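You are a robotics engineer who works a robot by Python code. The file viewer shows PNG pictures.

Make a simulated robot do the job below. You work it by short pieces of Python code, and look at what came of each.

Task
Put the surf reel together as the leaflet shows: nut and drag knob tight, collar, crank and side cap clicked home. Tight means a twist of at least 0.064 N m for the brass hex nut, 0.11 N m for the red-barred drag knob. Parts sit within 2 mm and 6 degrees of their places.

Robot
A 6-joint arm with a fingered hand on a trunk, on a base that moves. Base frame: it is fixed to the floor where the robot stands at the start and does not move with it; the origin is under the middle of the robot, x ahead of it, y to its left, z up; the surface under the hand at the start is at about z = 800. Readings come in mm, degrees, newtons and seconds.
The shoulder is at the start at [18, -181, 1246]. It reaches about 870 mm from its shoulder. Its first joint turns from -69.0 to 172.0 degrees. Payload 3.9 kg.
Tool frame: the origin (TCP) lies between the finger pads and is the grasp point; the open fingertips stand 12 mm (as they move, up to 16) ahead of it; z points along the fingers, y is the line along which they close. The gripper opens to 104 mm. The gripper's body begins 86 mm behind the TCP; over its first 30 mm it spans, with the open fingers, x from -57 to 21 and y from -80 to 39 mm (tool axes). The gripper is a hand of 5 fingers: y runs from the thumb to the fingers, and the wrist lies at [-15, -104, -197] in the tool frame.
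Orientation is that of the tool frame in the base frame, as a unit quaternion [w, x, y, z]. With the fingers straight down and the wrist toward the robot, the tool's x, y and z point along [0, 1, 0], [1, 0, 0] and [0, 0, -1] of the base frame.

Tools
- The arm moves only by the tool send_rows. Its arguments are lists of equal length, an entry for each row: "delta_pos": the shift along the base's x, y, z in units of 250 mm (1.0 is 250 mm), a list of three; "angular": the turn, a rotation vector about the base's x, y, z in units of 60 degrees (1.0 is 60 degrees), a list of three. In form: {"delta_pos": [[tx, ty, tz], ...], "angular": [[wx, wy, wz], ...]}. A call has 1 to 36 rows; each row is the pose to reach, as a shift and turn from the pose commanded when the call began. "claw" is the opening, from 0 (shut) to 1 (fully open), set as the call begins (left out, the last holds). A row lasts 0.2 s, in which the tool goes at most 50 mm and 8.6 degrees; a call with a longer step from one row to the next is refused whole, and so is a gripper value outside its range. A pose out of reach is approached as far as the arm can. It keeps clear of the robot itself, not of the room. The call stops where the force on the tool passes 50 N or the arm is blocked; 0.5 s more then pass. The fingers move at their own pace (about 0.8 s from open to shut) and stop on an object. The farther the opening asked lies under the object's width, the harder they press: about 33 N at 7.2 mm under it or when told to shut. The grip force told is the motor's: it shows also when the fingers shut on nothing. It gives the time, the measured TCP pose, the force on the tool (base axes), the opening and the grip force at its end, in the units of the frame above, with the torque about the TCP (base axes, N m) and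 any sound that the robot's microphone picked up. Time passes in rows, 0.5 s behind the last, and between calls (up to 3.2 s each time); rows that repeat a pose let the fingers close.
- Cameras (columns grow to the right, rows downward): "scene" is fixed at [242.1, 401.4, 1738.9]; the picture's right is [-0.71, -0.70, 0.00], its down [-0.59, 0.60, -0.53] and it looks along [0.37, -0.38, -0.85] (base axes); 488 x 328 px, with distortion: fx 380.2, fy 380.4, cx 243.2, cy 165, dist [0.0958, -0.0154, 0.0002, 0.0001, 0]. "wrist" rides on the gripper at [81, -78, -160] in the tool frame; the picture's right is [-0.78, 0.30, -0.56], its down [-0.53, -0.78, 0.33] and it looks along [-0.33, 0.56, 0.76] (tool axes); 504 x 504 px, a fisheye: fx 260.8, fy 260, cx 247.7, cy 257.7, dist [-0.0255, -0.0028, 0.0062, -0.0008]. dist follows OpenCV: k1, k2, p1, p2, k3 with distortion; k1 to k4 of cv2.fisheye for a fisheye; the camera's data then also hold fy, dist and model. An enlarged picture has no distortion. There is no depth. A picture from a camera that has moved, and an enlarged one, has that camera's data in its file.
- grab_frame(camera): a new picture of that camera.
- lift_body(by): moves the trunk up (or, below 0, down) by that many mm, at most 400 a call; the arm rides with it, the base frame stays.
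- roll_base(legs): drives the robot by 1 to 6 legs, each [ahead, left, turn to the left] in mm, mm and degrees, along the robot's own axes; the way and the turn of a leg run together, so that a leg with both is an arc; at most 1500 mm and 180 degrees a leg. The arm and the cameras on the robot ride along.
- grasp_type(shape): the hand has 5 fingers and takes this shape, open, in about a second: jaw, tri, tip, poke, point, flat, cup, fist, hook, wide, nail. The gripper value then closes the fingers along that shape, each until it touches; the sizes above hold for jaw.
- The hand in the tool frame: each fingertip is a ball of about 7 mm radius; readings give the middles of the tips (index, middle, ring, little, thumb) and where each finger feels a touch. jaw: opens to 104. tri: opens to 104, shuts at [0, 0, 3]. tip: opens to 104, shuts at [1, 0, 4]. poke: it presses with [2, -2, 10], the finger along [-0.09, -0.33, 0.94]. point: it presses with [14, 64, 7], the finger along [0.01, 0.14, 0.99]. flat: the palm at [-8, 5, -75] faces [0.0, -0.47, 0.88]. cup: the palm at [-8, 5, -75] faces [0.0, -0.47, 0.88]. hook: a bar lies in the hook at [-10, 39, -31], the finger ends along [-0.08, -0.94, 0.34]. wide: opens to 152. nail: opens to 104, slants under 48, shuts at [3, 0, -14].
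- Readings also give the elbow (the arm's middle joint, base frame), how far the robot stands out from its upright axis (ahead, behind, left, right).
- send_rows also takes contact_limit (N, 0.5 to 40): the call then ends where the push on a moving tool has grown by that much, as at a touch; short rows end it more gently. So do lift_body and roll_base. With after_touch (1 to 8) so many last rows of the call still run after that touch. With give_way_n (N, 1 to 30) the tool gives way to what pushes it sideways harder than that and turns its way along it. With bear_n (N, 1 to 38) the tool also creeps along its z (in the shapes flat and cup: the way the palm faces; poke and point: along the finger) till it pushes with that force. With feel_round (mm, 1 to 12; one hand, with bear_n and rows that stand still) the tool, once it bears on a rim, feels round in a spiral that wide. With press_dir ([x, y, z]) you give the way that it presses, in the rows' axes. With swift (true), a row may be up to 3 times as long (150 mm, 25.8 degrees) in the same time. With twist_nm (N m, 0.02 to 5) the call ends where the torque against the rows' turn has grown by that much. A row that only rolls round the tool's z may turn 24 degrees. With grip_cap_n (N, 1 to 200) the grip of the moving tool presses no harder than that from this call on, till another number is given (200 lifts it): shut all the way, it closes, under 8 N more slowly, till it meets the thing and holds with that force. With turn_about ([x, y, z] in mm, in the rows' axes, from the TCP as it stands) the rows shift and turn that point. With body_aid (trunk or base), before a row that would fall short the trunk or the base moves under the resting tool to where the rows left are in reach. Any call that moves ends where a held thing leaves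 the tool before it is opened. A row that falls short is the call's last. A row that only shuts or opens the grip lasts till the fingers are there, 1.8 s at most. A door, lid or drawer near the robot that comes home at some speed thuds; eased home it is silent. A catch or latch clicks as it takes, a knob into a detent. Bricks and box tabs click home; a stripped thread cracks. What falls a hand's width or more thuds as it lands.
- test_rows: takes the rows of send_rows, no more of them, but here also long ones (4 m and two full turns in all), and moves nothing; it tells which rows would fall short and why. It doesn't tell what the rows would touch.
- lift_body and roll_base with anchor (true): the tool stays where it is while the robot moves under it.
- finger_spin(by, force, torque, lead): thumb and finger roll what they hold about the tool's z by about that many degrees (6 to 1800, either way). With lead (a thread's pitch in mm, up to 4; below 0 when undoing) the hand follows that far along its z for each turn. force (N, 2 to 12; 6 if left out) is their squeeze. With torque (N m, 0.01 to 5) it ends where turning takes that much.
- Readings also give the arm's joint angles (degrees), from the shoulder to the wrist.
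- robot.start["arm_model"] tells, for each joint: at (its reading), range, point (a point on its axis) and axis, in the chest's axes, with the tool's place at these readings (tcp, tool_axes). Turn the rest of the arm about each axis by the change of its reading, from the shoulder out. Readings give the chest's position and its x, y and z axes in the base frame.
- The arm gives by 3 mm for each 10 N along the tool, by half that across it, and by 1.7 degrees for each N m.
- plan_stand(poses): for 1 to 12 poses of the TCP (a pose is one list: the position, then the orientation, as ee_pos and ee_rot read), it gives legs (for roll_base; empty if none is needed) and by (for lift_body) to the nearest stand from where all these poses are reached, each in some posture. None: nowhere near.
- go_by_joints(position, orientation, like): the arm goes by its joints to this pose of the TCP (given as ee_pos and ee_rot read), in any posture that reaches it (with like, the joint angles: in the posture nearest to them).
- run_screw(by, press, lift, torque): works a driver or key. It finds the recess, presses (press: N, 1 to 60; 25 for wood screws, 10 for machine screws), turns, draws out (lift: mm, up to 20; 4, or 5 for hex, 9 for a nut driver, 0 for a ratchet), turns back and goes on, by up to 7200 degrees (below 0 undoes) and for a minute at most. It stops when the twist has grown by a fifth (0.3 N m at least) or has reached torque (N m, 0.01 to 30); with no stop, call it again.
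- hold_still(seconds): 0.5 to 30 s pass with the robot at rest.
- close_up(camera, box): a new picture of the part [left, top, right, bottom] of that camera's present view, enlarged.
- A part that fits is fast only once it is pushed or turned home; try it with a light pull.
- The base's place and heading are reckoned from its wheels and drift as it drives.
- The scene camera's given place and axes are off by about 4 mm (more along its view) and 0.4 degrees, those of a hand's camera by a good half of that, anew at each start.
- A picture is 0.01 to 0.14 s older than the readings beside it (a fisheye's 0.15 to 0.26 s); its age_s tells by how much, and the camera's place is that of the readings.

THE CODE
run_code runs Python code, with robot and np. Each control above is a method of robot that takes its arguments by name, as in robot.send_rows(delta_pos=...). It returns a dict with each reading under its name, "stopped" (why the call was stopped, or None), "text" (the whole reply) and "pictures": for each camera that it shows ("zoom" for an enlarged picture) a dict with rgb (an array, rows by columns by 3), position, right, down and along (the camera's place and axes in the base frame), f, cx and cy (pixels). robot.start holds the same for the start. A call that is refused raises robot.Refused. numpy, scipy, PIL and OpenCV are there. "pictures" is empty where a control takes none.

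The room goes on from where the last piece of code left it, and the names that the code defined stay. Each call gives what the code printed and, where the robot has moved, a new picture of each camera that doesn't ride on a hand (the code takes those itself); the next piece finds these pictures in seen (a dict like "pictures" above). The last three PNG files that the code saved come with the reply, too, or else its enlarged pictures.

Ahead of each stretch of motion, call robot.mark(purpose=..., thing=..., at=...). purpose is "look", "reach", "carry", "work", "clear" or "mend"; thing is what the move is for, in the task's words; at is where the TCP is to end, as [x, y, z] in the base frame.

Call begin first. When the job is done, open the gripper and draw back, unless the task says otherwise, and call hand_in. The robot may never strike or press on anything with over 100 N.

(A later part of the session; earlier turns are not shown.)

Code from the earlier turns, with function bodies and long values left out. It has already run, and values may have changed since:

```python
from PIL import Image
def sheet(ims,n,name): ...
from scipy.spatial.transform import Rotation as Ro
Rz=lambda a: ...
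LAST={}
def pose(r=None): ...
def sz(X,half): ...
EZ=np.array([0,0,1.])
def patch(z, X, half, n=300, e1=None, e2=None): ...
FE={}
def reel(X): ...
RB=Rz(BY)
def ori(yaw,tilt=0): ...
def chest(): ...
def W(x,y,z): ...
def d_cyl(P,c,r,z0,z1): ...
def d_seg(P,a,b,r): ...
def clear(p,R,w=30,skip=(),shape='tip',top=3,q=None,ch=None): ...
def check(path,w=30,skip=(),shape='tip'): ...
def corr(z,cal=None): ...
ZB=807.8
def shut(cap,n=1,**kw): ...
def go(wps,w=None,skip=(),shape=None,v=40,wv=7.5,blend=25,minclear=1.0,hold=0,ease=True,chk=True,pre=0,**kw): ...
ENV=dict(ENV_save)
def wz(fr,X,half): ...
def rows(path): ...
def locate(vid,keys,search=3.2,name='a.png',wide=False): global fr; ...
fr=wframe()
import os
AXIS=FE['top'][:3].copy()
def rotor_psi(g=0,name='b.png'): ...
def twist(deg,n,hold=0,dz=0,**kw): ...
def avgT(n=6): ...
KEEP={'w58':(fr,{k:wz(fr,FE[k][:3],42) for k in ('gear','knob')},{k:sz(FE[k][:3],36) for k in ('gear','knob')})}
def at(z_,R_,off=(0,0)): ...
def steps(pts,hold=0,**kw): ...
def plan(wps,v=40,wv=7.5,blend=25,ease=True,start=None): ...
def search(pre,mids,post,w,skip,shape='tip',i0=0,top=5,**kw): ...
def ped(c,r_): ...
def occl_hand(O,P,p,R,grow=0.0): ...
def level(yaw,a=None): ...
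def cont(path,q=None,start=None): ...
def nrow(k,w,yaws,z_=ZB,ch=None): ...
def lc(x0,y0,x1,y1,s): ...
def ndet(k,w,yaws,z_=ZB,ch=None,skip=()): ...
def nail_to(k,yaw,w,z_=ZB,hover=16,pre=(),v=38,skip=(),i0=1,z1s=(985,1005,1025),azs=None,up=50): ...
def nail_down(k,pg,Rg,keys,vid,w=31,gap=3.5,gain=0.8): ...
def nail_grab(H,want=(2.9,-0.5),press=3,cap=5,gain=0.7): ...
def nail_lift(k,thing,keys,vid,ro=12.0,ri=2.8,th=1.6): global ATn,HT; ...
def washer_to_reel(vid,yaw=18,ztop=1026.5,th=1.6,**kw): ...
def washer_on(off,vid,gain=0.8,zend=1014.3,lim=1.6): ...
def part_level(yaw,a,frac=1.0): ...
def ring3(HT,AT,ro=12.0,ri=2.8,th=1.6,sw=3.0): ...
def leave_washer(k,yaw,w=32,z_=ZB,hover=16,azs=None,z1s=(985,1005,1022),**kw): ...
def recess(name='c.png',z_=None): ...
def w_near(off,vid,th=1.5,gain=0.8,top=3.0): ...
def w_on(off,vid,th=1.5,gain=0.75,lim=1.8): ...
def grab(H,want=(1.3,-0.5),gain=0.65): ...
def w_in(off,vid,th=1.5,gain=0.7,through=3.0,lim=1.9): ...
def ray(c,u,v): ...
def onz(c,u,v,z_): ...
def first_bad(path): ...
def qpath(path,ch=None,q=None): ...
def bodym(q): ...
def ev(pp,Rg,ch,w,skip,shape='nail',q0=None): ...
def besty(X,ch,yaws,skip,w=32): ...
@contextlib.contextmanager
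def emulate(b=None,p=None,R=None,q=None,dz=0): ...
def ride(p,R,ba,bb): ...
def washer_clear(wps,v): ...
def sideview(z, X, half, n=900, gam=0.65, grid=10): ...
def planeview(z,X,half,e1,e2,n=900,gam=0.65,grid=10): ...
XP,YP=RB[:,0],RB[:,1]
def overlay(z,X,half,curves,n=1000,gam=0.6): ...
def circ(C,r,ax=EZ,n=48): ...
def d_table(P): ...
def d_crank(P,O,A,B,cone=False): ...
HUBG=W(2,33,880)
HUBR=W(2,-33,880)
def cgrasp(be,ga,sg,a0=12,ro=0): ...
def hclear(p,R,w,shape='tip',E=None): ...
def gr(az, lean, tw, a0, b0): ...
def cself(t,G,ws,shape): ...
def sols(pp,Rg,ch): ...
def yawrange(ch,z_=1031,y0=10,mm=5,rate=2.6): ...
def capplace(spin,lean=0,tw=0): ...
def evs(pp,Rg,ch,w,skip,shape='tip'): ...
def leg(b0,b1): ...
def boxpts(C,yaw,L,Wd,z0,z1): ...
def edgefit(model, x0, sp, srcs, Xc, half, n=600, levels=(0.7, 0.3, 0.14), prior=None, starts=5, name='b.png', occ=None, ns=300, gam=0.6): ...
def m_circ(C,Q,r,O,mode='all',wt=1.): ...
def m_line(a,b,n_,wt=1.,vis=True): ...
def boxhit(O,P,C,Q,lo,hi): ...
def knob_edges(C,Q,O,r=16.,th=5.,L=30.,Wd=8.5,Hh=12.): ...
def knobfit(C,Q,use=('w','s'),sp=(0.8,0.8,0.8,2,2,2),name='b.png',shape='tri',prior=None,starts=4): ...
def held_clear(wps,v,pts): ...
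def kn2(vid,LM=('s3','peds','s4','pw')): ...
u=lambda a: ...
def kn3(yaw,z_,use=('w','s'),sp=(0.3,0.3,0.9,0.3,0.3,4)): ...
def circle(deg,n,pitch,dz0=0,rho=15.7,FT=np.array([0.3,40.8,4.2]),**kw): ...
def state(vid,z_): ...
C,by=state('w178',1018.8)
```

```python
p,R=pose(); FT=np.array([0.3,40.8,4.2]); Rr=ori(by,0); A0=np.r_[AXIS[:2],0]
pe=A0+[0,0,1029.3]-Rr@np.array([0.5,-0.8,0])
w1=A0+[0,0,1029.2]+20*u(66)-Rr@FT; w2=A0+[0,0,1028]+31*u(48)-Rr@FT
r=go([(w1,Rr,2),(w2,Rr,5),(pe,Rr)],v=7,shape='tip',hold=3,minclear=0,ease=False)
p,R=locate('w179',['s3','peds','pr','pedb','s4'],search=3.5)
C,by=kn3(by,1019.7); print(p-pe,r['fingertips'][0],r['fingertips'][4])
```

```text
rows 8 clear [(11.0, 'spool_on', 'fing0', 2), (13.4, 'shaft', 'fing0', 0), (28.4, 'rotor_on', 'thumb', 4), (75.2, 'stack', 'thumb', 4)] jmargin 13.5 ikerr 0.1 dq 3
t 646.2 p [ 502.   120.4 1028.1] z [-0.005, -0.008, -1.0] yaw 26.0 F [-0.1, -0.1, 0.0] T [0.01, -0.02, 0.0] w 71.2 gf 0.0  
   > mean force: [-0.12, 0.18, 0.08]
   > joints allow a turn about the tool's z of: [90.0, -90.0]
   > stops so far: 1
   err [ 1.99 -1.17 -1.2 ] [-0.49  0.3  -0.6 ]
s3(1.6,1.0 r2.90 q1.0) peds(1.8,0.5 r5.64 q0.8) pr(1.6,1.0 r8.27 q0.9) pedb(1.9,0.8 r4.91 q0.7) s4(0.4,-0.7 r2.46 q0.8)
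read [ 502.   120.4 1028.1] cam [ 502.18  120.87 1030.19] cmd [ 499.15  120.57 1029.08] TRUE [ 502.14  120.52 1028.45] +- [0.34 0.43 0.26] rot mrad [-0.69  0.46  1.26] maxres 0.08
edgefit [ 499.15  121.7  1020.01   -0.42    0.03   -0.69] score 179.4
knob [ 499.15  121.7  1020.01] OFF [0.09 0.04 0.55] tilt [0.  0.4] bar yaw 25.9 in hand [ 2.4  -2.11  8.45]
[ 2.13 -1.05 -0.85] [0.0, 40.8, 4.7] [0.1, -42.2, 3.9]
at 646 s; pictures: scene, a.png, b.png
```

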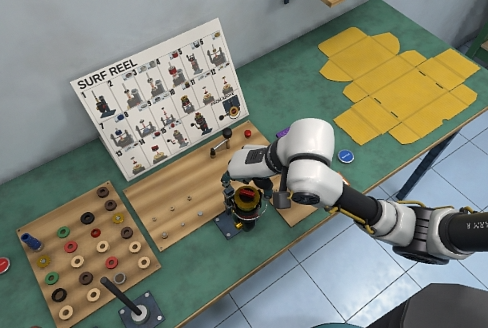

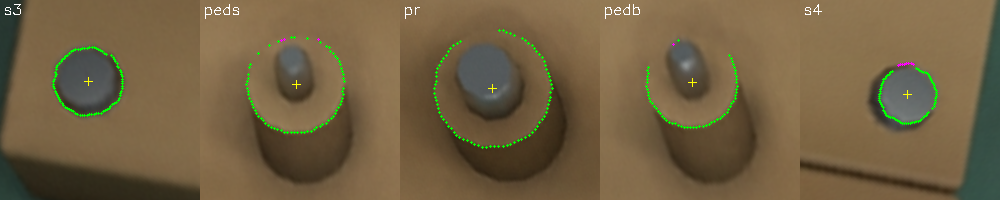

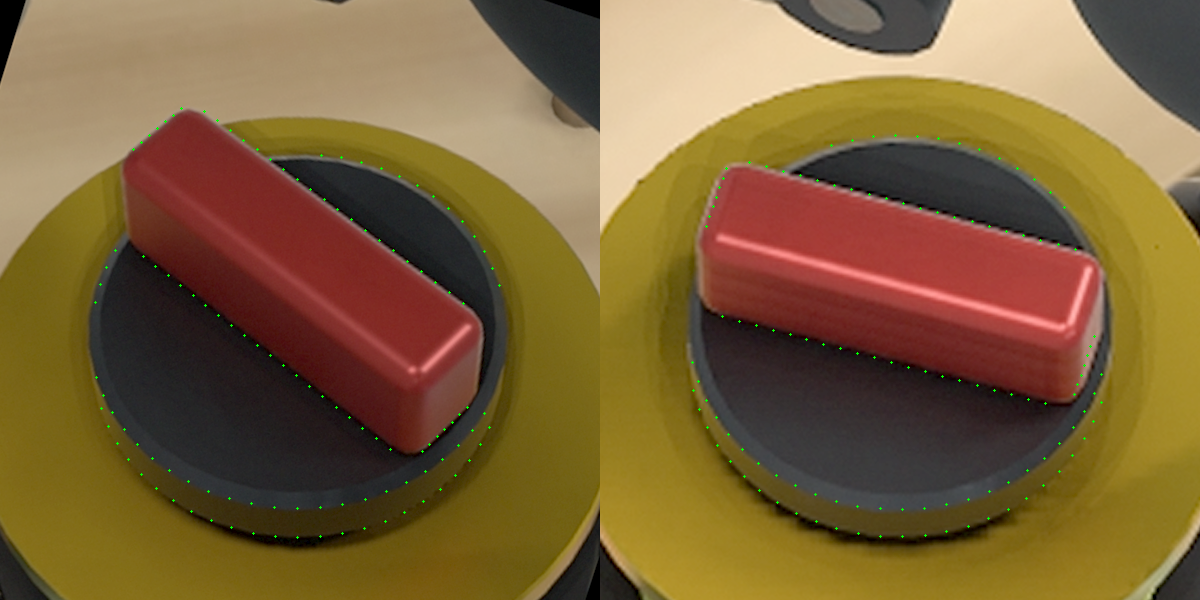

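```python
d=R@np.array([1.9,-1.3,-1.3])*0.7
r=steps([d*0.5,d],hold=1,claw=42/104)
r=shut(26,n=3); print(r['touch'])
T0=avgT(4)
p,R=locate('w180',['s3','peds','pr','pedb','s4'],search=3.5); C,by=kn3(by,1019.9,sp=(0.3,0.3,0.5,0.3,0.3,2))
```

```text
t 647.6 p [ 499.4  120.3 1027.9] z [-0.004, -0.007, -1.0] yaw 25.8 F [0.2, 0.6, 0.2] T [-0.01, 0.02, -0.01] w 41.3 gf 0.1  
   > joints allow a turn about the tool's z of: [90.0, -90.0]
   > stops so far: 1
t 649.5 p [ 498.5  121.5 1029.8] z [-0.006, -0.006, -1.0] yaw 26.0 F [-1.6, -0.4, 0.0] T [0.04, 0.02, 0.01] w 24.4 gf 25.9  
   > mean force: [-0.42, -0.71, 0.04]
   > touch: [[0.6, 17.4, 4.0], -, -, -, [0.4, -14.3, 2.6]]
   > joints allow a turn about the tool's z of: [90.0, -90.0]
   > stops so far: 1
tips [0.9, 19.9, 4.0] [0.4, -19.8, 2.8]
[[0.6, 17.4, 4.0], None, None, None, [0.4, -14.3, 2.6]]
Tz [0.02 0.03 0.01 0.03] about axis 0.023 +- 0.005 F [-1.5 -0.7  0.1] tips [0.9, 19.9, 4.0] [0.4, -19.8, 2.8] [[1.2, 17.0, 4.0], None, None, None, [-0.3, -15.1, 3.0]]
s3(-1.4,0.8 r2.90 q1.0) peds(-1.5,0.9 r5.62 q0.8) pr(-1.6,0.9 r8.20 q0.9) pedb(-1.7,0.9 r4.85 q0.8) s4(-1.5,1.1 r2.44 q0.9)
read [ 498.5  121.5 1029.8] cam [ 497.56  121.86 1028.88] cmd [ 497.75  121.37 1029.99] TRUE [ 498.83  121.07 1029.09] +- [0.35 0.43 0.26] rot mrad [-0.43 -0.53 -0.09] maxres 0.11
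edgefit [ 499.18  121.67 1019.82   -0.82    0.38   -0.22] score 158.7
knob [ 499.18  121.67 1019.82] OFF [0.11 0.01 0.36] tilt [0.4 0.8] bar yaw 25.7 in hand [0.42 0.63 9.26]
at 652 s; pictures: scene, a.png, b.png
```

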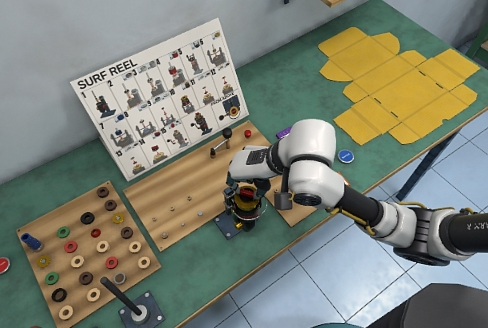

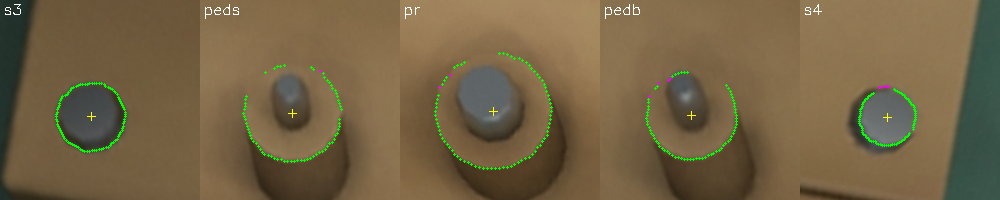

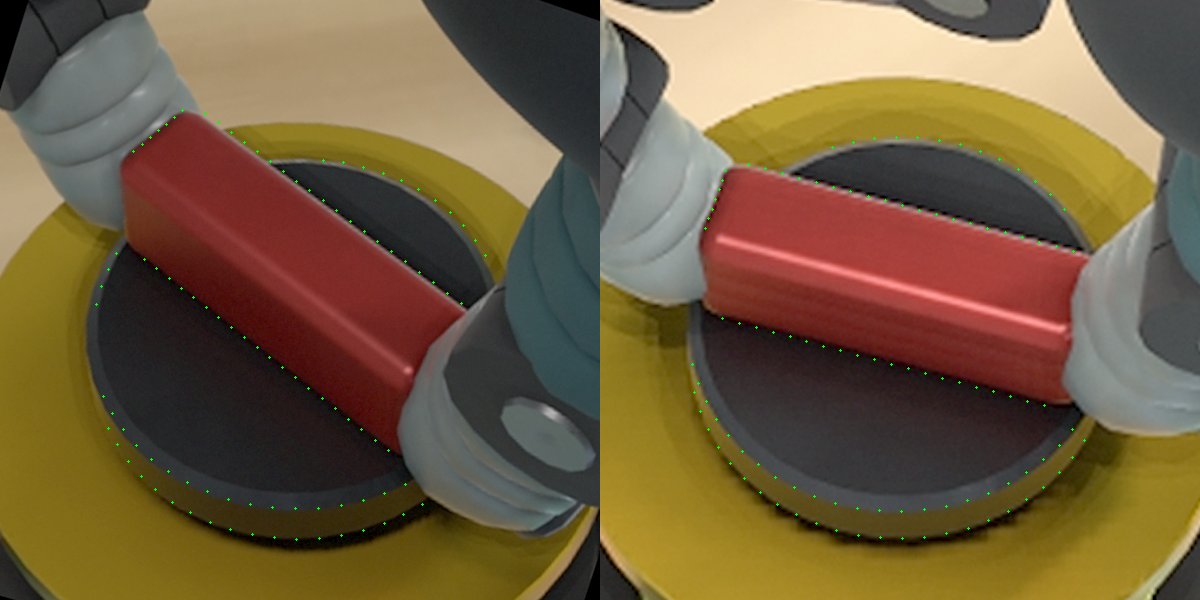

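```python
r=twist(-16,12,hold=1,twist_nm=0.15)
T1=avgT(6)
p,R=locate('w181',['s3','peds','pr','pedb','s4'],search=3.5); C,by1=kn3(by-8,1019.8,sp=(0.3,0.3,0.5,0.3,0.3,4))
```

```text
t 653.9 p [ 498.6  121.5 1030.1] z [-0.001, -0.002, -1.0] yaw 16.8 F [-1.2, -0.4, 0.4] T [-0.03, -0.04, 0.2] w 23.9 gf 26.2 STOP: stopped in row 8: the torque grew by the amount asked; the commanded pose is now the measured one
   > touch: [[1.0, 16.1, 4.8], -, -, -, [-1.1, -16.4, 3.2]]
   > joints allow a turn about the tool's z of: [80.0, -100.0]
   > stops so far: 1
   > stopped in row 8: the torque grew by the amount asked; the commanded pose is now the measured one
Tz [0.2  0.18 0.2  0.2  0.14 0.12] about axis 0.174 +- 0.014 F [-0.1 -2.3  0.1] tips [-0.1, 19.6, 3.7] [0.5, -20.3, 3.2] [[-0.2, 14.9, 4.3], None, None, None, [0.1, -16.2, 3.4]]
s3(-1.1,0.6 r2.89 q1.0) peds(-1.5,0.6 r5.59 q0.9) pr(-1.4,0.7 r8.21 q0.9) pedb(-1.4,0.5 r4.91 q0.7) s4(-2.1,1.4 r2.44 q0.8)
read [ 498.6  121.5 1030.1] cam [ 498.02  122.33 1028.65] cmd [ 498.6  121.5 1030.1] TRUE [ 499.25  121.57 1029.08] +- [0.36 0.44 0.27] rot mrad [-0.85 -0.46  1.71] maxres 0.12
edgefit [ 499.18  121.68 1020.03   -0.75    0.23    1.35] score 162.0
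knob [ 499.18  121.68 1020.03] OFF [0.12 0.03 0.57] tilt [0.2 0.8] bar yaw 19.0 in hand [0.16 0.   9.05]
at 657 s; pictures: scene, a.png, b.png
```

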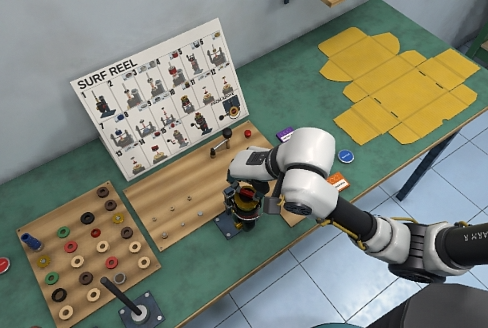

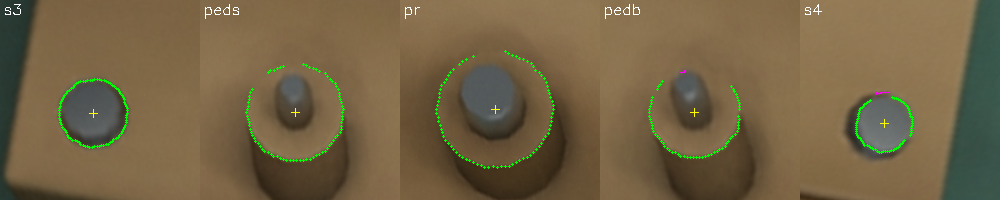

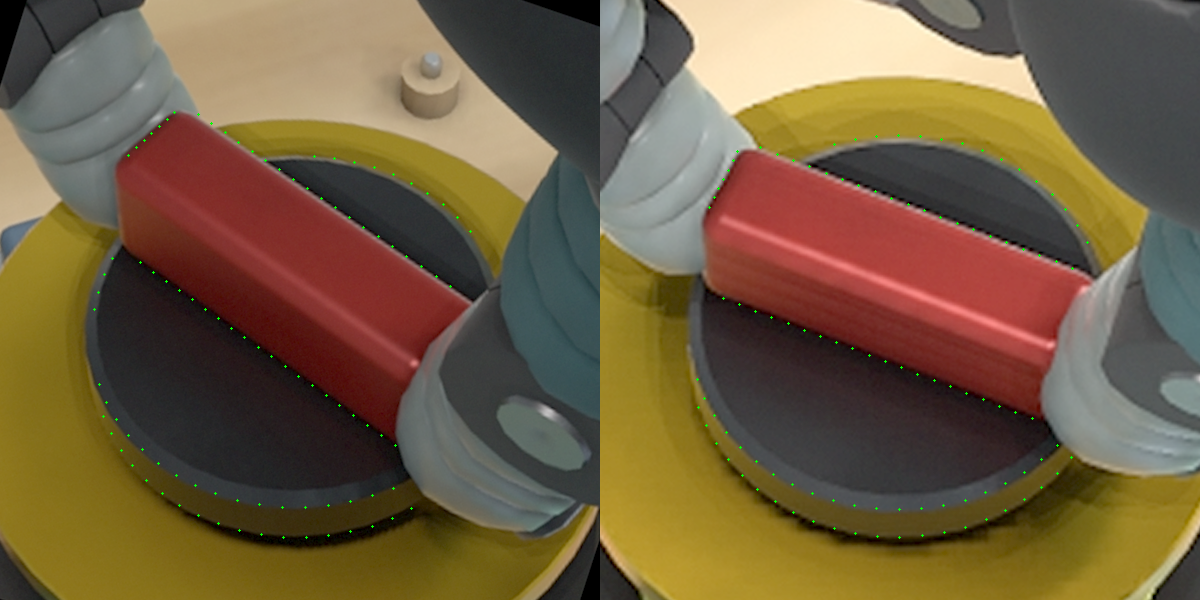

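```python
srcs=[KEEP['w161'][1]['cap'],KEEP['w162'][1]['cap'],KEEP['w162'][2]['cap'],KEEP['w58'][1]['cap']]
I3=np.eye(3)
def m_poly(C,Q,r,ph,O,mode='all',wt=1.,n_=12):
    P=[];T=[];N=[]
    for k in range(n_):
        a,b=np.radians([ph+360/n_*k,ph+360/n_*(k+1)]); A_=np.array([np.cos(a),np.sin(a),0]); B_=np.array([np.cos(b),np.sin(b),0]); nn=(A_+B_)/np.linalg.norm(A_+B_)
        for t in (0.15,0.38,0.62,0.85): P.append(A_*(1-t)+B_*t); T.append((B_-A_)/np.linalg.norm(B_-A_)); N.append(nn)
    P=C+r*np.array(P)@Q.T; T=np.array(T)@Q.T; N=np.array(N)@Q.T; to=O-P; to/=np.linalg.norm(to,axis=1)[:,None]; face=(N*to).sum(1); up=(to@Q[:,2]).mean()
    return [P,T,wt,{'all':face>-9,'near':face>0.08,'far':face<-0.1,'cham':face*0.6+up*0.8>-0.0,'chamfar':face*0.6+up*0.8<0.0,'top':(face>0.08)|(up>0)}[mode]]
def cap_edges(C,Q,ph,O,r=10.8,h1=9.5,h2=12.,rt=7.5):   # C: centre of the cap's underside, Q[:,2]: outward
    return [m_poly(C,Q,r,ph,O,'near'),m_poly(C+Q[:,2]*h1,Q,r,ph,O,'cham'),m_poly(C+Q[:,2]*h2,Q,rt,ph,O,'all',0.7)]
res=[]
for ph in (0,10,20):
    x=edgefit(lambda x,O:cap_edges(x[:3],I3,x[3],O,*x[4:])+[m_circ(np.r_[x[:2],ZB],I3,8.4,O,'near',0.3)],[714,-106,817,ph,10.8,9.5,12,7.5],[1.5,1.5,1,6,0.3,0.8,0.8,0.5],srcs,[714,-106,821],18,n=450,name='a%d.png'%ph,starts=4)
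    res.append(x)
for ph in (10,20): os.remove('a%d.png'%ph)
```

```text
edgefit [ 712.45 -105.11  817.92   -9.07   10.74    9.01   12.05    7.13] score 286.0
edgefit [ 712.46 -105.11  817.94   20.73   10.73    8.99   12.02    7.13] score 288.5
edgefit [ 712.46 -105.11  817.94   20.79   10.73    8.99   12.03    7.13] score 292.2
at 657 s; pictures: a0.png
```

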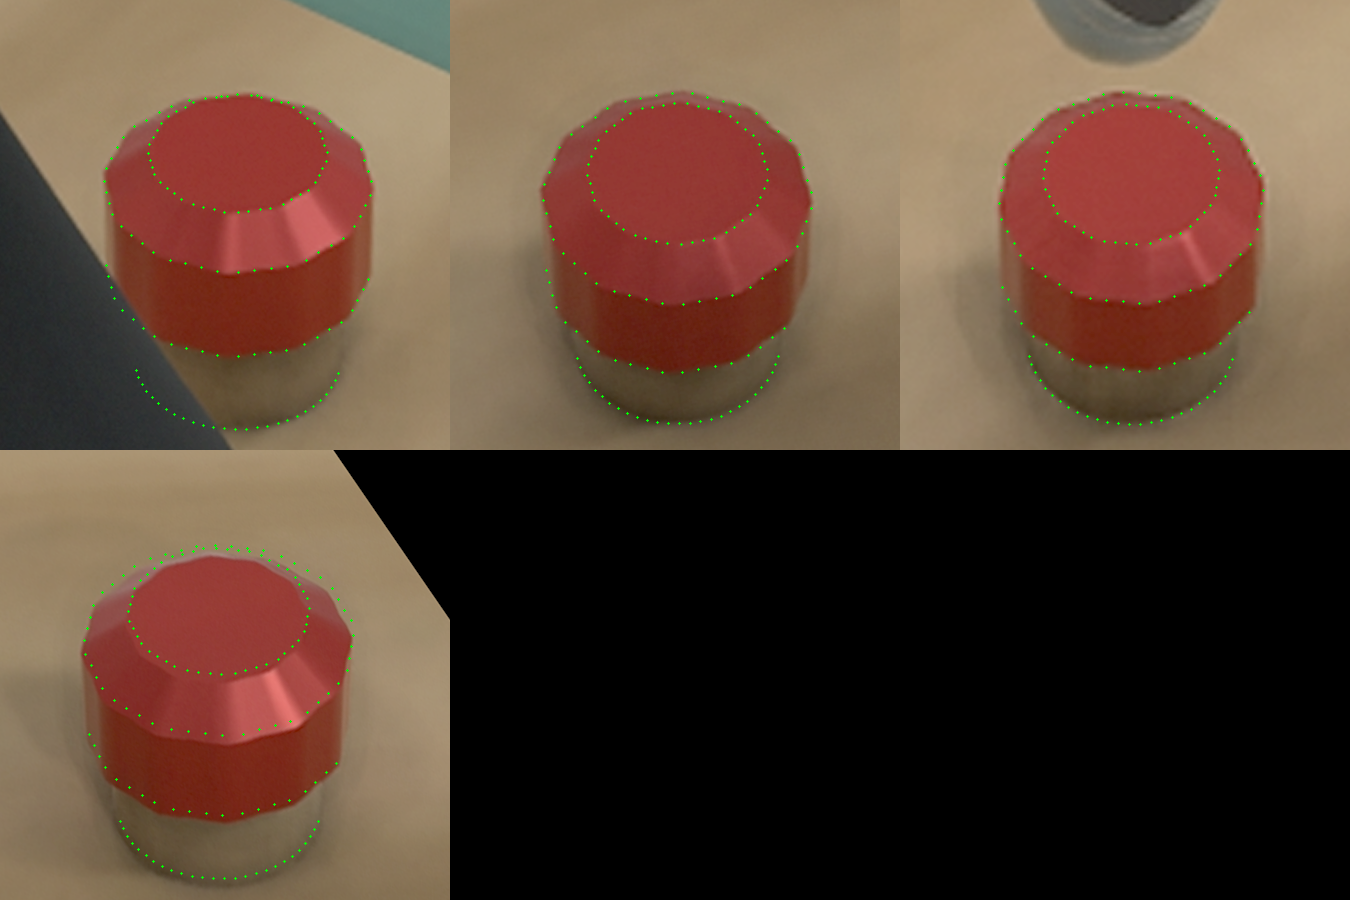

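```python
CAP0=res[2][:3].copy(); CAPPH=20.8; CDIM=res[2][4:].copy()
cv_=[circ(W(2,s*33,880),r_,YP) for s in (1,-1) for r_ in (11,3.3)]
ims=[overlay(KEEP['w58'][1]['hubr'],HUBR,22,cv_,500),overlay(KEEP['w162'][2]['hubg'],HUBG,22,cv_,500),overlay(KEEP['s322']['hubg'],HUBG,22,cv_,500),overlay(KEEP['s322']['hubr'],HUBR,22,cv_,500),overlay(KEEP['w99'][1]['hubs'],W(2,0,880),55,cv_,500),overlay(KEEP['w162'][1]['hubr'],HUBR,22,cv_,500)]
sheet(ims,3,'a.png')
for s_ in (KEEP['w58'][1]['hubr'],KEEP['w99'][1]['hubs']): print(reel(corr(s_)['position']))
```

```text
[  73.58 -171.05 1004.67]
[-102.48   20.94 1197.86]
at 657 s; pictures: a.png
```

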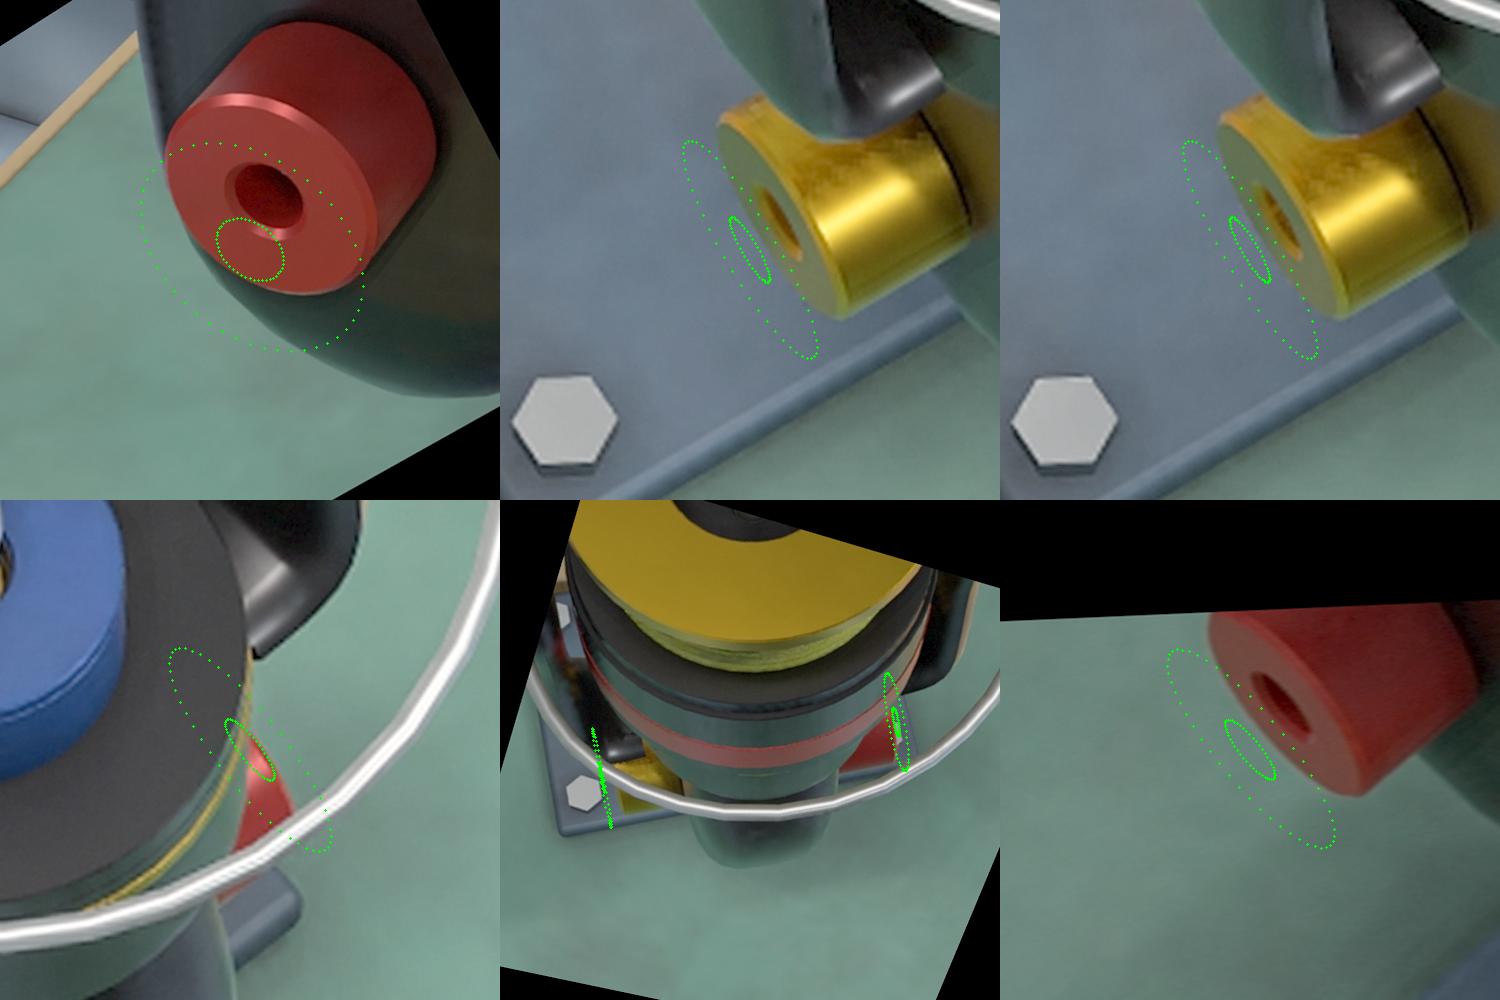

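```python
QR=np.c_[XP,EZ,-YP]; QG=np.c_[XP,-EZ,YP]
def hub_edges(C,Q,O,r=10.,rh=3.2,ch=0.7,L=12.):
    return [m_circ(C-Q[:,2]*ch*0.7,Q,r-ch*0.3,O,'far'),m_circ(C,Q,r-ch,O,'near',0.5),m_circ(C-Q[:,2]*ch,Q,r,O,'near',0.5),m_circ(C,Q,rh+0.5,O,'all',0.7),m_circ(C-Q[:,2]*0.5,Q,rh,O,'far',0.7)]
srcs=[KEEP['w58'][1]['hubr'],KEEP['w162'][1]['hubr']]
best_=[]
for z0 in (880,883):
    xr=edgefit(lambda x,O:hub_edges(W(*x[:3]),QR,O,x[3],x[4]),[2,-29.5,z0,10,3.2],[1.5,1.5,1.5,0.3,0.3],srcs,W(2,-29,882),18,name='a.png',starts=6)
xg=edgefit(lambda x,O:hub_edges(W(*x[:3]),QG,O,xr[3],xr[4]),[xr[0],-xr[1],xr[2]],[0.7,0.7,0.05],[KEEP['w162'][2]['hubg'],KEEP['s322']['hubg']],W(2,29,882),18,name='b.png',starts=6)
```

```text
edgefit [  1.86 -29.18 883.3   11.1    2.93] score 173.3
edgefit [  1.85 -29.18 883.3   11.1    2.93] score 174.7
edgefit [  1.91  30.27 883.3 ] score 148.9
at 657 s; pictures: a.png, b.png
```

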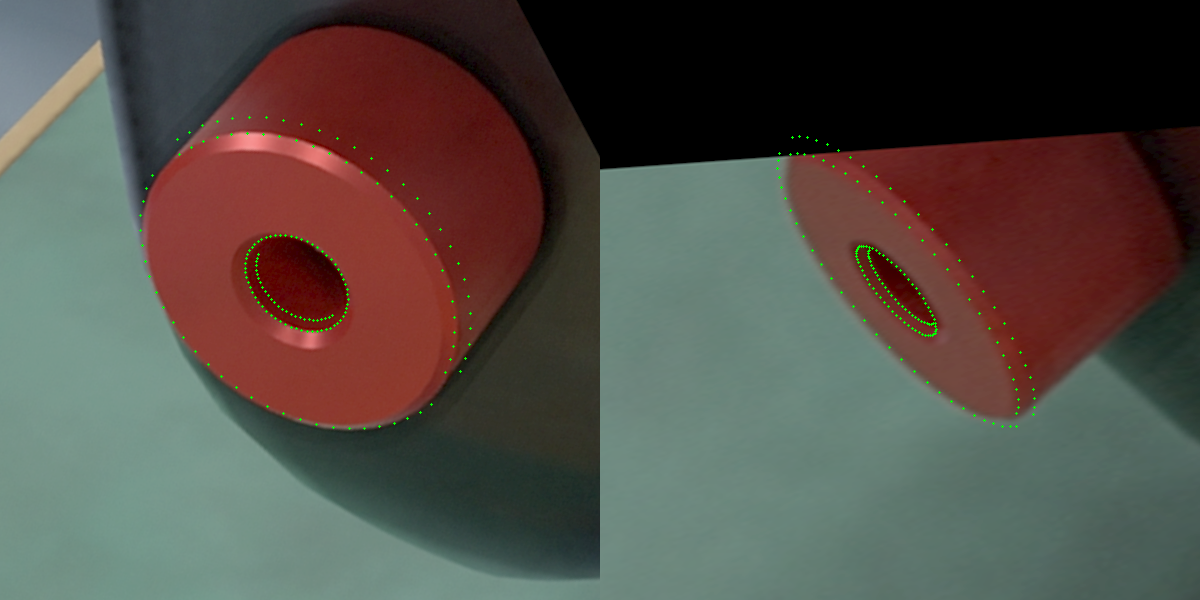

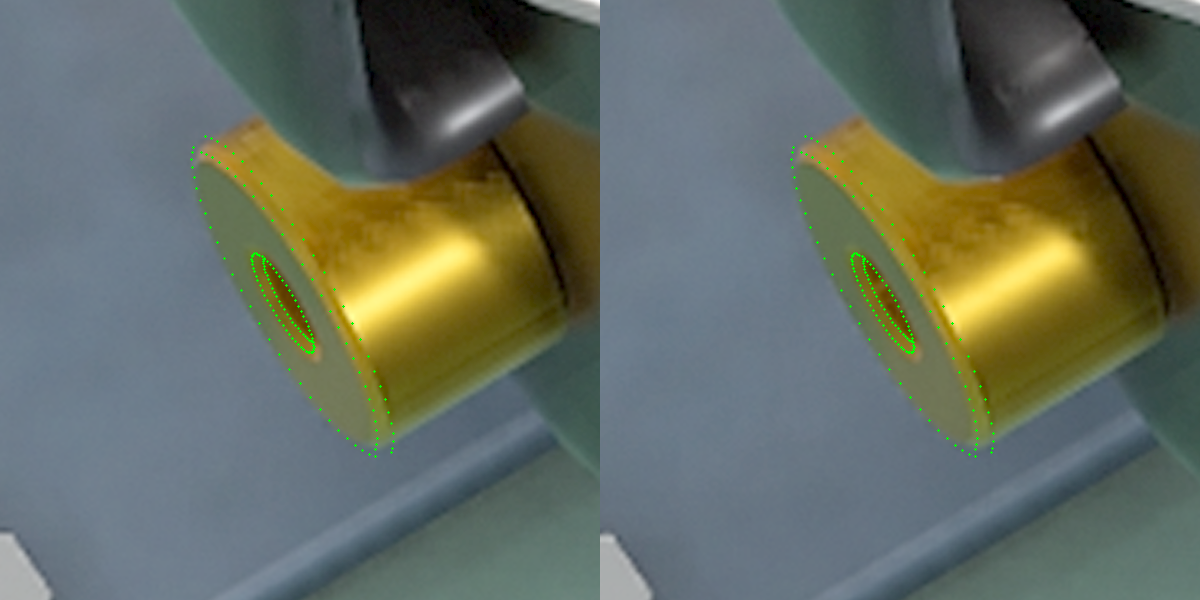

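```python
def hub_edges(C,Q,O,r=10.4,rh=3.2,ch=0.8,c2=0.9):
    return [m_circ(C-Q[:,2]*ch*0.5,Q,r-ch*0.5,O,'far'),m_circ(C,Q,r-ch,O,'near',0.8),m_circ(C-Q[:,2]*ch,Q,r,O,'near',0.8),m_circ(C,Q,rh+c2,O,'all',0.6),m_circ(C-Q[:,2]*c2,Q,rh,O,'far',0.8)]
xr=edgefit(lambda x,O:hub_edges(W(*x[:3]),QR,O,*x[3:]),[1.9,-29.5,883,10.4,3.2,0.8,0.9],[0.5,0.5,0.5,0.15,0.15,0.12,0.12],srcs,W(2,-29,882),16,name='a.png',starts=6,levels=(0.35,0.18,0.09))
xg=edgefit(lambda x,O:hub_edges(W(*x[:3]),QG,O,*xr[3:]),[xr[0],-xr[1],xr[2]],[0.5,0.5,0.05],[KEEP['w162'][2]['hubg'],KEEP['s322']['hubg']],W(2,29,882),16,name='b.png',starts=6,levels=(0.35,0.18,0.09))
```

```text
edgefit [  1.41 -28.95 882.38  10.67   3.35   0.74   0.74] score 190.5
edgefit [  2.25  30.09 882.38] score 152.4
at 657 s; pictures: a.png, b.png
```

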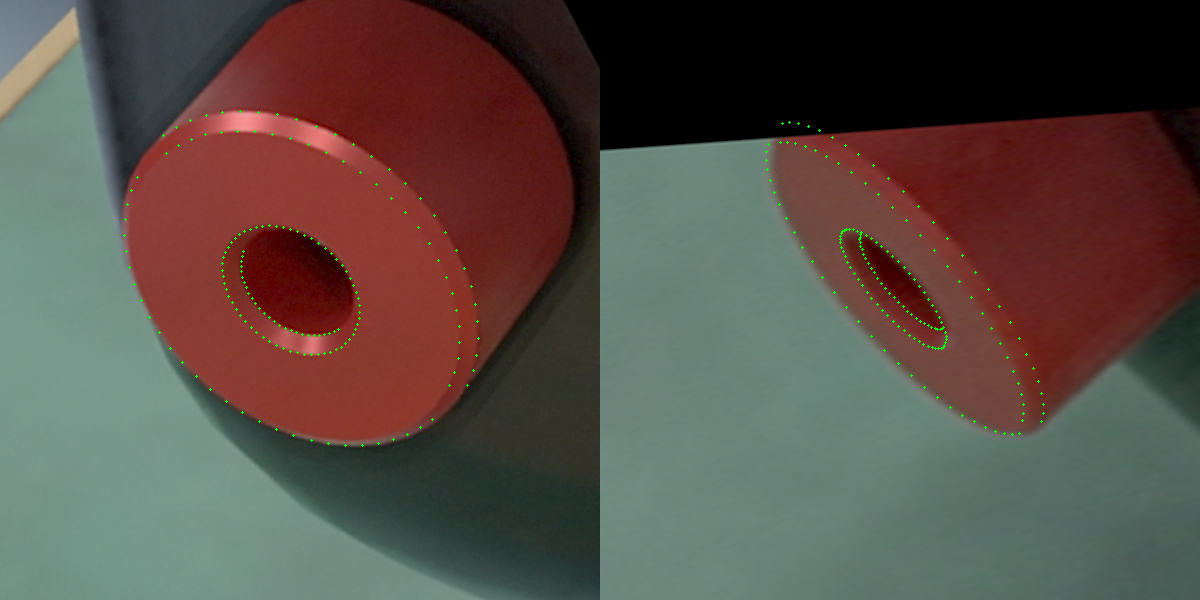

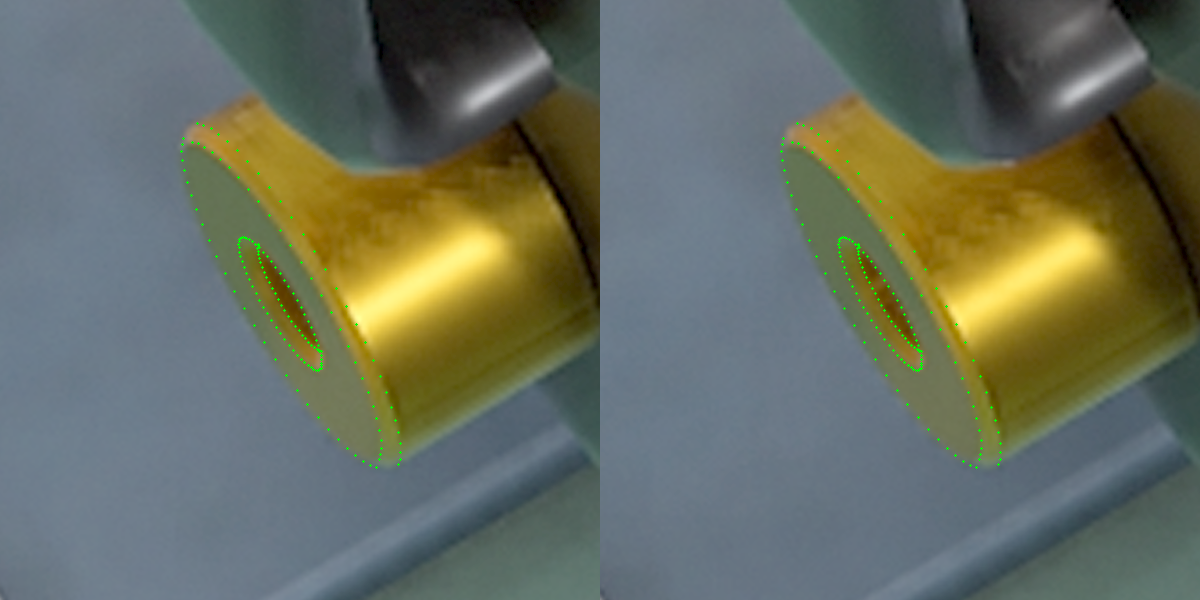

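```python
HUBR=W(1.8,-29.6,882.7); HUBG=W(2.1,30.0,882.7); HDIM=xr[3:].copy()
ENV['hubs']=lambda P:(lambda Q:np.hypot(np.maximum(np.hypot(Q[:,0]-2,Q[:,2]-882.7)-10.7,0),np.maximum(np.abs(Q[:,1])-30,0)))((P-np.r_[FE['body'][:2],0])@RB)
ENV['knob_on']=lambda P:np.minimum(d_cyl(P,AXIS,17,1010,1020),d_seg(P,np.r_[AXIS[:2],1027.5]+12*u(19),np.r_[AXIS[:2],1027.5]-12*u(19),5.2))
ENV['cap']=lambda P:d_cyl(P,CAP0,10.8,ZB,830)
def capplace(spin,gap=0,hz=9.4): 
    R_=np.c_[XP,-EZ,YP]@Rz(spin); return HUBR-YP*gap-R_@np.array([0.5,-0.8,hz]),R_
ch=chest()
for yw in (-24.2,5.8): print(yw,evs(CAP0+[0,0,9.4],ori(yw,0),ch,34,('board','cap')))
for s_ in (-60,-45,-30,-15,0):
    pp,Rq=capplace(s_); o=evs(pp,Rq,ch,18,('hubs',)); print(s_,o,clear(pp,Rq,18,(),'tip',3,np.array(o[4],float)))
Rg=ori(5.8,0); pg=CAP0+[0,0,9.4]-Rg@np.array([0.5,-0.8,0]); p,R=pose()
mids=[[(np.r_[a,z1],ori(yw,0),40)] for a in ((570,50),(590,70),(580,20)) for z1 in (1030,1045) for yw in (0,10)]
pre=[(np.r_[p[:2],1048],R,8)]; post=[(pg+[-5,5,70],Rg,30),(pg+[0,0,16],Rg)]
m=search(pre,mids,post,40,('cap',),'tip',i0=2,top=2,v=38); wps=pre+m+post; path=plan(wps,v=38); check(path,40,('cap',),'tip'); print(robot.test_rows(**rows(path+[(pg,Rg)]))['text'][:80])
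```

```text
-24.2 (19.62, 29, 37, 33, [35, 27, 31, -4, -40, 46])
5.8 (19.74, 31, 42, 33, [34, 33, 33, 31, -37, -6])
-60 (4.5, 32, 38, 8, [-20, 40, 91, 132, -15, 17]) [(-0.6, 'hubs', 'thumb'), (7.5, 'body', 'thumb'), (9.0, 'board', 'prox3')]
-45 (4.08, 45, 36, 7, [-21, 38, 98, 89, -19, 70]) [(-0.6, 'hubs', 'thumb'), (6.8, 'body', 'thumb'), (9.2, 'board', 'prox3')]
-30 (3.6599999999999997, 45, 38, 6, [-20, 40, 99, 83, -28, 90]) [(-0.6, 'hubs', 'thumb'), (6.1, 'body', 'thumb'), (13.2, 'board', 'prox3')]
-15 (3.36, 47, 41, 6, [-17, 42, 97, 87, -38, 101]) [(-0.6, 'hubs', 'thumb'), (5.6, 'body', 'thumb'), (16.8, 'rotor_on', 'thumb')]
0 (3.3, 50, 43, 6, [-13, 44, 94, 93, -50, 110]) [(-0.7, 'hubs', 'thumb'), (5.5, 'body', 'thumb'), (16.1, 'rotor_on', 'thumb')]
227 {'n': 15, 'dq': 12, 'tot': 143, 'err': np.float64(0.1), 'mm': np.float64(14.4), 'cl': (12.2, 'knob_on', 'thumb', 2)} [([570, 50, 1045], 0)]
227 {'n': 15, 'dq': 12, 'tot': 143, 'err': np.float64(0.1), 'mm': np.float64(14.6), 'cl': (13.1, 'knob_on', 'thumb', 2)} [([570, 50, 1045], 10)]
rows 15 clear [(2.3, 'knob_on', 'thumb', 0), (12.2, 'spool_on', 'thumb', 0), (18.7, 'shaft', 'thumb', 0), (24.0, 'board', 'thumb', 14)] jmargin 14.4 ikerr 0.1 dq 12
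every row is in reach
fingertips at the last pose, as now bent (base frame): [[7
at 657 s; pictures: scene
```

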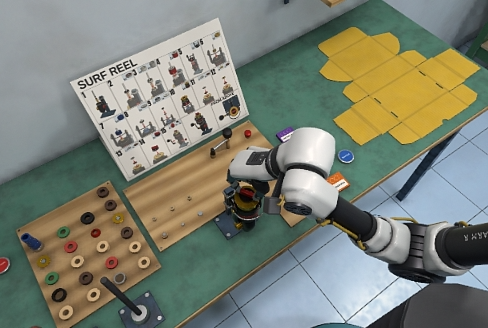

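```python
robot.mark(purpose='reach',thing='side cap',at=pg.round().tolist())
r=go(wps,w=42,pre=3,hold=4,shape='tip',skip=('cap',),v=38); assert not r['stopped']
p,R=locate('w182',['s4','pw','s1','peds','s2'],search=4)
def capfit(C,Q,ph,use=('w','s'),sp=(0.8,0.8,0.8,1.5,1.5,2),name='b.png',prior=None,starts=4,half=18,extra=None):
    p,R=pose(); Xc=C+Q[:,2]*5; srcs=[wz(fr,Xc,half+4) if k=='w' else sz(Xc,half+4) for k in use]
    mk=lambda x:(x[:3],Q@Ro.from_rotvec(np.radians(x[3:6])).as_matrix())
    x=edgefit(lambda x,O:cap_edges(*mk(x),ph,O,*CDIM),np.r_[C,0,0,0],sp,srcs,Xc,half,name=name,occ=lambda O,P:occl_hand(O,P,p,R)|(extra(O,P) if extra else False),prior=prior,starts=starts,levels=(0.5,0.22,0.1))
    C,Q=mk(x); print('cap',C.round(2),'axis',Q[:,2].round(3),'in hand',(R.T@(C-p)).round(2),(R.T@Q[:,2]).round(3)); return C,Q
C,Q=capfit(CAP0,I3,CAPPH,use=('w',),sp=(0.8,0.8,0.1,0.1,0.1,1)); print(p-pg); print(rotor_psi(2,None))
Image.fromarray(patch(sz(np.r_[AXIS[:2],1020],32),np.r_[AXIS[:2],1020],32,600)).save('c.png')
```

```text
rows 22 clear [(2.7, 'knob_on', 'thumb', 0), (6.6, 'spool_on', 'thumb', 0), (17.7, 'shaft', 'thumb', 0), (24.0, 'board', 'thumb', 17)] jmargin 14.4 ikerr 0.1 dq 12
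t 662.9 p [ 713.3 -104.   844.8] z [-0.001, 0.001, -1.0] yaw 5.4 F [0.7, 0.4, -0.1] T [0.0, -0.02, 0.0] w 41.4 gf 0.0  
   > mean force: [-0.37, 0.27, -0.06]
   > joints allow a turn about the tool's z of: [60.0, -20.0]
   > stops so far: 1
   err [-0.    1.52  1.46] [ 0.08  0.09 -0.37]
s4(-1.3,-0.7 r2.45 q1.0) pw(-1.4,-0.5 r5.45 q0.8) s1(-1.6,-0.8 r2.26 q0.4 REJ)
read [ 713.3 -104.   844.8] cam [ 713.95 -104.59  844.71] cmd [ 712.65 -105.59  844.36] TRUE [ 715.23 -104.19  844.58] +- [0.23 0.33 0.61] rot mrad [ 0.06 -0.11 -0.72] maxres 0.13
edgefit [ 713.09 -105.63  818.05   -0.02   -0.04   -0.6 ] score 72.7
cap [ 713.09 -105.63  818.05] axis [-0.  0.  1.] in hand [-1.28 -2.26 26.52] [ 0. -0. -1.]
[ 1.92  1.33 17.24]
rotor psi 2.9 rho 38.31
2.932869336889718
at 663 s; pictures: scene, a.png, b.png, c.png
```

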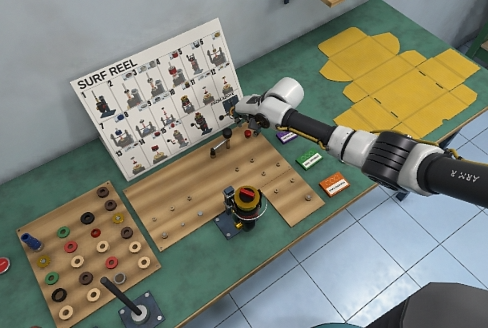

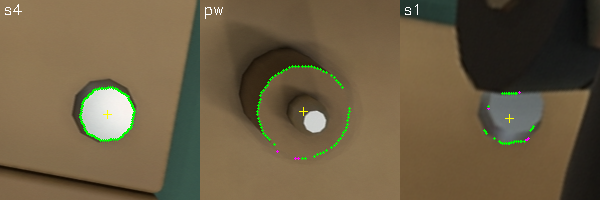

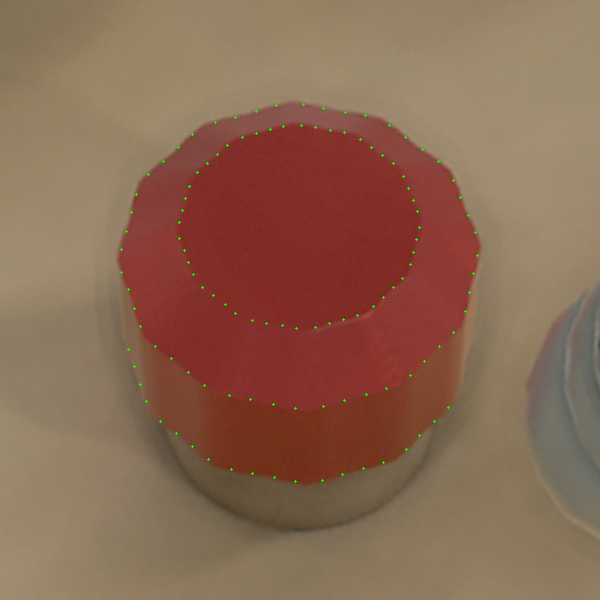

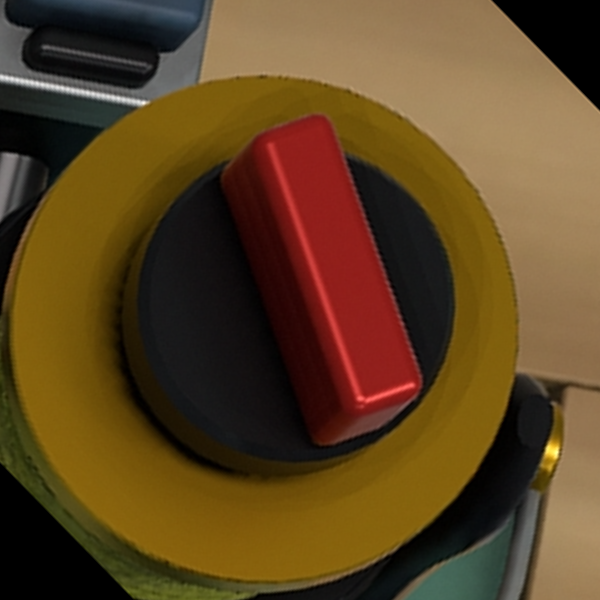

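```python
H=R.T@(C-p); d=R@np.array([(H[0]-0.5)*0.7,(H[1]+0.8)*0.7,H[2]-10.0])
r=steps([d*[0.6,0.6,0.35],d*[1,1,0.7],d*[1,1,0.92],d],hold=3,claw=32/104)
p,R=locate('w183',['s4','pw','s1'],search=4); C,Q=capfit(C,I3,CAPPH,use=('w',),sp=(0.8,0.8,0.2,0.1,0.1,1))
```

```text
t 664.3 p [ 711.  -106.2  827.9] z [-0.001, 0.001, -1.0] yaw 5.4 F [0.1, 0.7, 0.3] T [0.02, -0.04, 0.01] w 31.4 gf 0.1  
   > mean force: [0.07, -0.05, -0.09]
   > joints allow a turn about the tool's z of: [50.0, -10.0]
   > stops so far: 1
s4(-2.0,-0.4 r2.45 q1.0) pw(-2.1,-0.1 r5.47 q0.8) s1(0.1,3.8 r1.97 q0.2 REJ)
read [ 711.  -106.2  827.9] cam [ 711.26 -104.58  828.62] cmd [ 711.74 -106.9   827.84] TRUE [ 713.09 -104.77  828.06] +- [0.24 0.36 0.6 ] rot mrad [ 0.07  0.08 -1.33] maxres 0.18
edgefit [ 713.21 -105.18  818.21   -0.01   -0.02   -0.6 ] score 78.5
cap [ 713.21 -105.18  818.21] axis [-0.  0.  1.] in hand [-0.45  0.09  9.85] [ 0. -0. -1.]
at 664 s; pictures: scene, a.png, b.png
```

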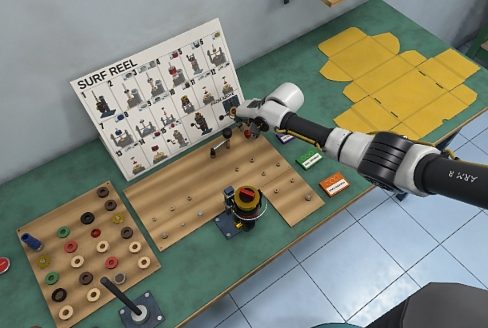

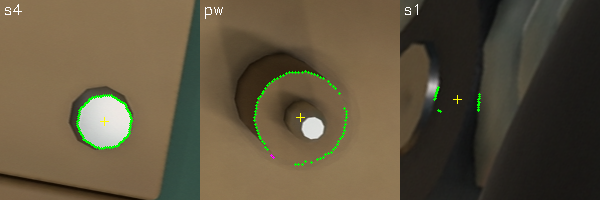

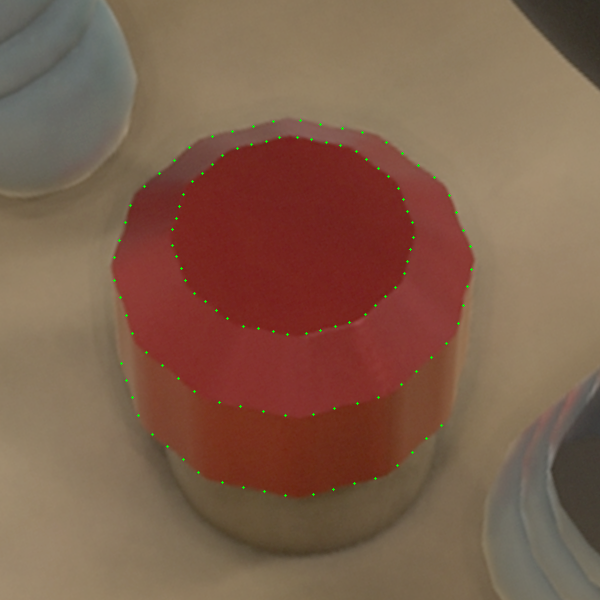

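```python
d=R@np.array([-0.55,0.5,0.1])
r=steps([d,d,d],claw=0.0,grip_cap_n=24); print(r['touch'],r['fingertips'][0],r['fingertips'][4])
robot.mark(purpose='carry',thing='side cap',at=capplace(-20,0,10)[0].round().tolist())
r=steps([[0,0,2.5],[0,0,7],[0,0,13],[0,0,21]],hold=3); print(r['touch'])
CAP_ENV=ENV.pop('cap'); ENV['capsock']=lambda P:d_cyl(P,CAP0,8.5,ZB,818)
p,R=locate('w184',['s4','pw','s1'],search=4); C,Q=capfit(p+R@np.array([0.2,-0.4,9.9]),Q,CAPPH,use=('w','s'),sp=(0.8,0.8,0.5,2,2,2)); HT=R.T@(C-p); QT=R.T@Q
```

```text
t 666.2 p [ 711.7 -105.9  828. ] z [-0.001, 0.001, -1.0] yaw 5.4 F [-1.0, -1.3, 0.5] T [0.01, 0.03, 0.0] w 14.6 gf 14.8  
   > mean force: [-0.63, -0.78, -0.03]
   > touch: [[0.7, 10.4, 4.4], -, -, -, [0.9, -10.7, 3.4]]
   > joints allow a turn about the tool's z of: [50.0, -10.0]
   > stops so far: 1
[[0.7, 10.4, 4.4], None, None, None, [0.9, -10.7, 3.4]] [-0.3, 14.2, 3.9] [-0.6, -15.9, 2.8]
t 668.1 p [ 712.6 -106.6  848.5] z [-0.001, 0.001, -1.0] yaw 5.4 F [-0.3, -0.6, -0.4] T [0.03, 0.02, 0.03] w 13.2 gf 24.1  
   > mean force: [0.23, -0.04, 0.22]
   > touch: [[1.9, 10.0, 4.2], -, -, -, [3.9, -9.9, 2.6]]
   > joints allow a turn about the tool's z of: [60.0, -20.0]
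   > stops so far: 1
[[1.9, 10.0, 4.2], None, None, None, [3.9, -9.9, 2.6]]
s4(-2.5,0.2 r2.44 q1.0) pw(-2.6,0.5 r5.43 q0.8) s1(-2.5,-0.1 r2.43 q0.9)
read [ 712.6 -106.6  848.5] cam [ 711.23 -106.23  847.77] cmd [ 712.29 -107.4   848.74] TRUE [ 713.82 -106.35  847.68] +- [0.14 0.15 0.21] rot mrad [0.31 0.85 1.13] maxres 0.26
edgefit [ 712.01 -103.92  837.12    2.04    1.36    1.33] score 27.5
cap [ 712.01 -103.92  837.12] axis [ 0.02 -0.04  1.  ] in hand [ 2.57 -1.55 10.57] [-0.04  0.02 -1.  ]
at 668 s; pictures: scene, a.png, b.png
```

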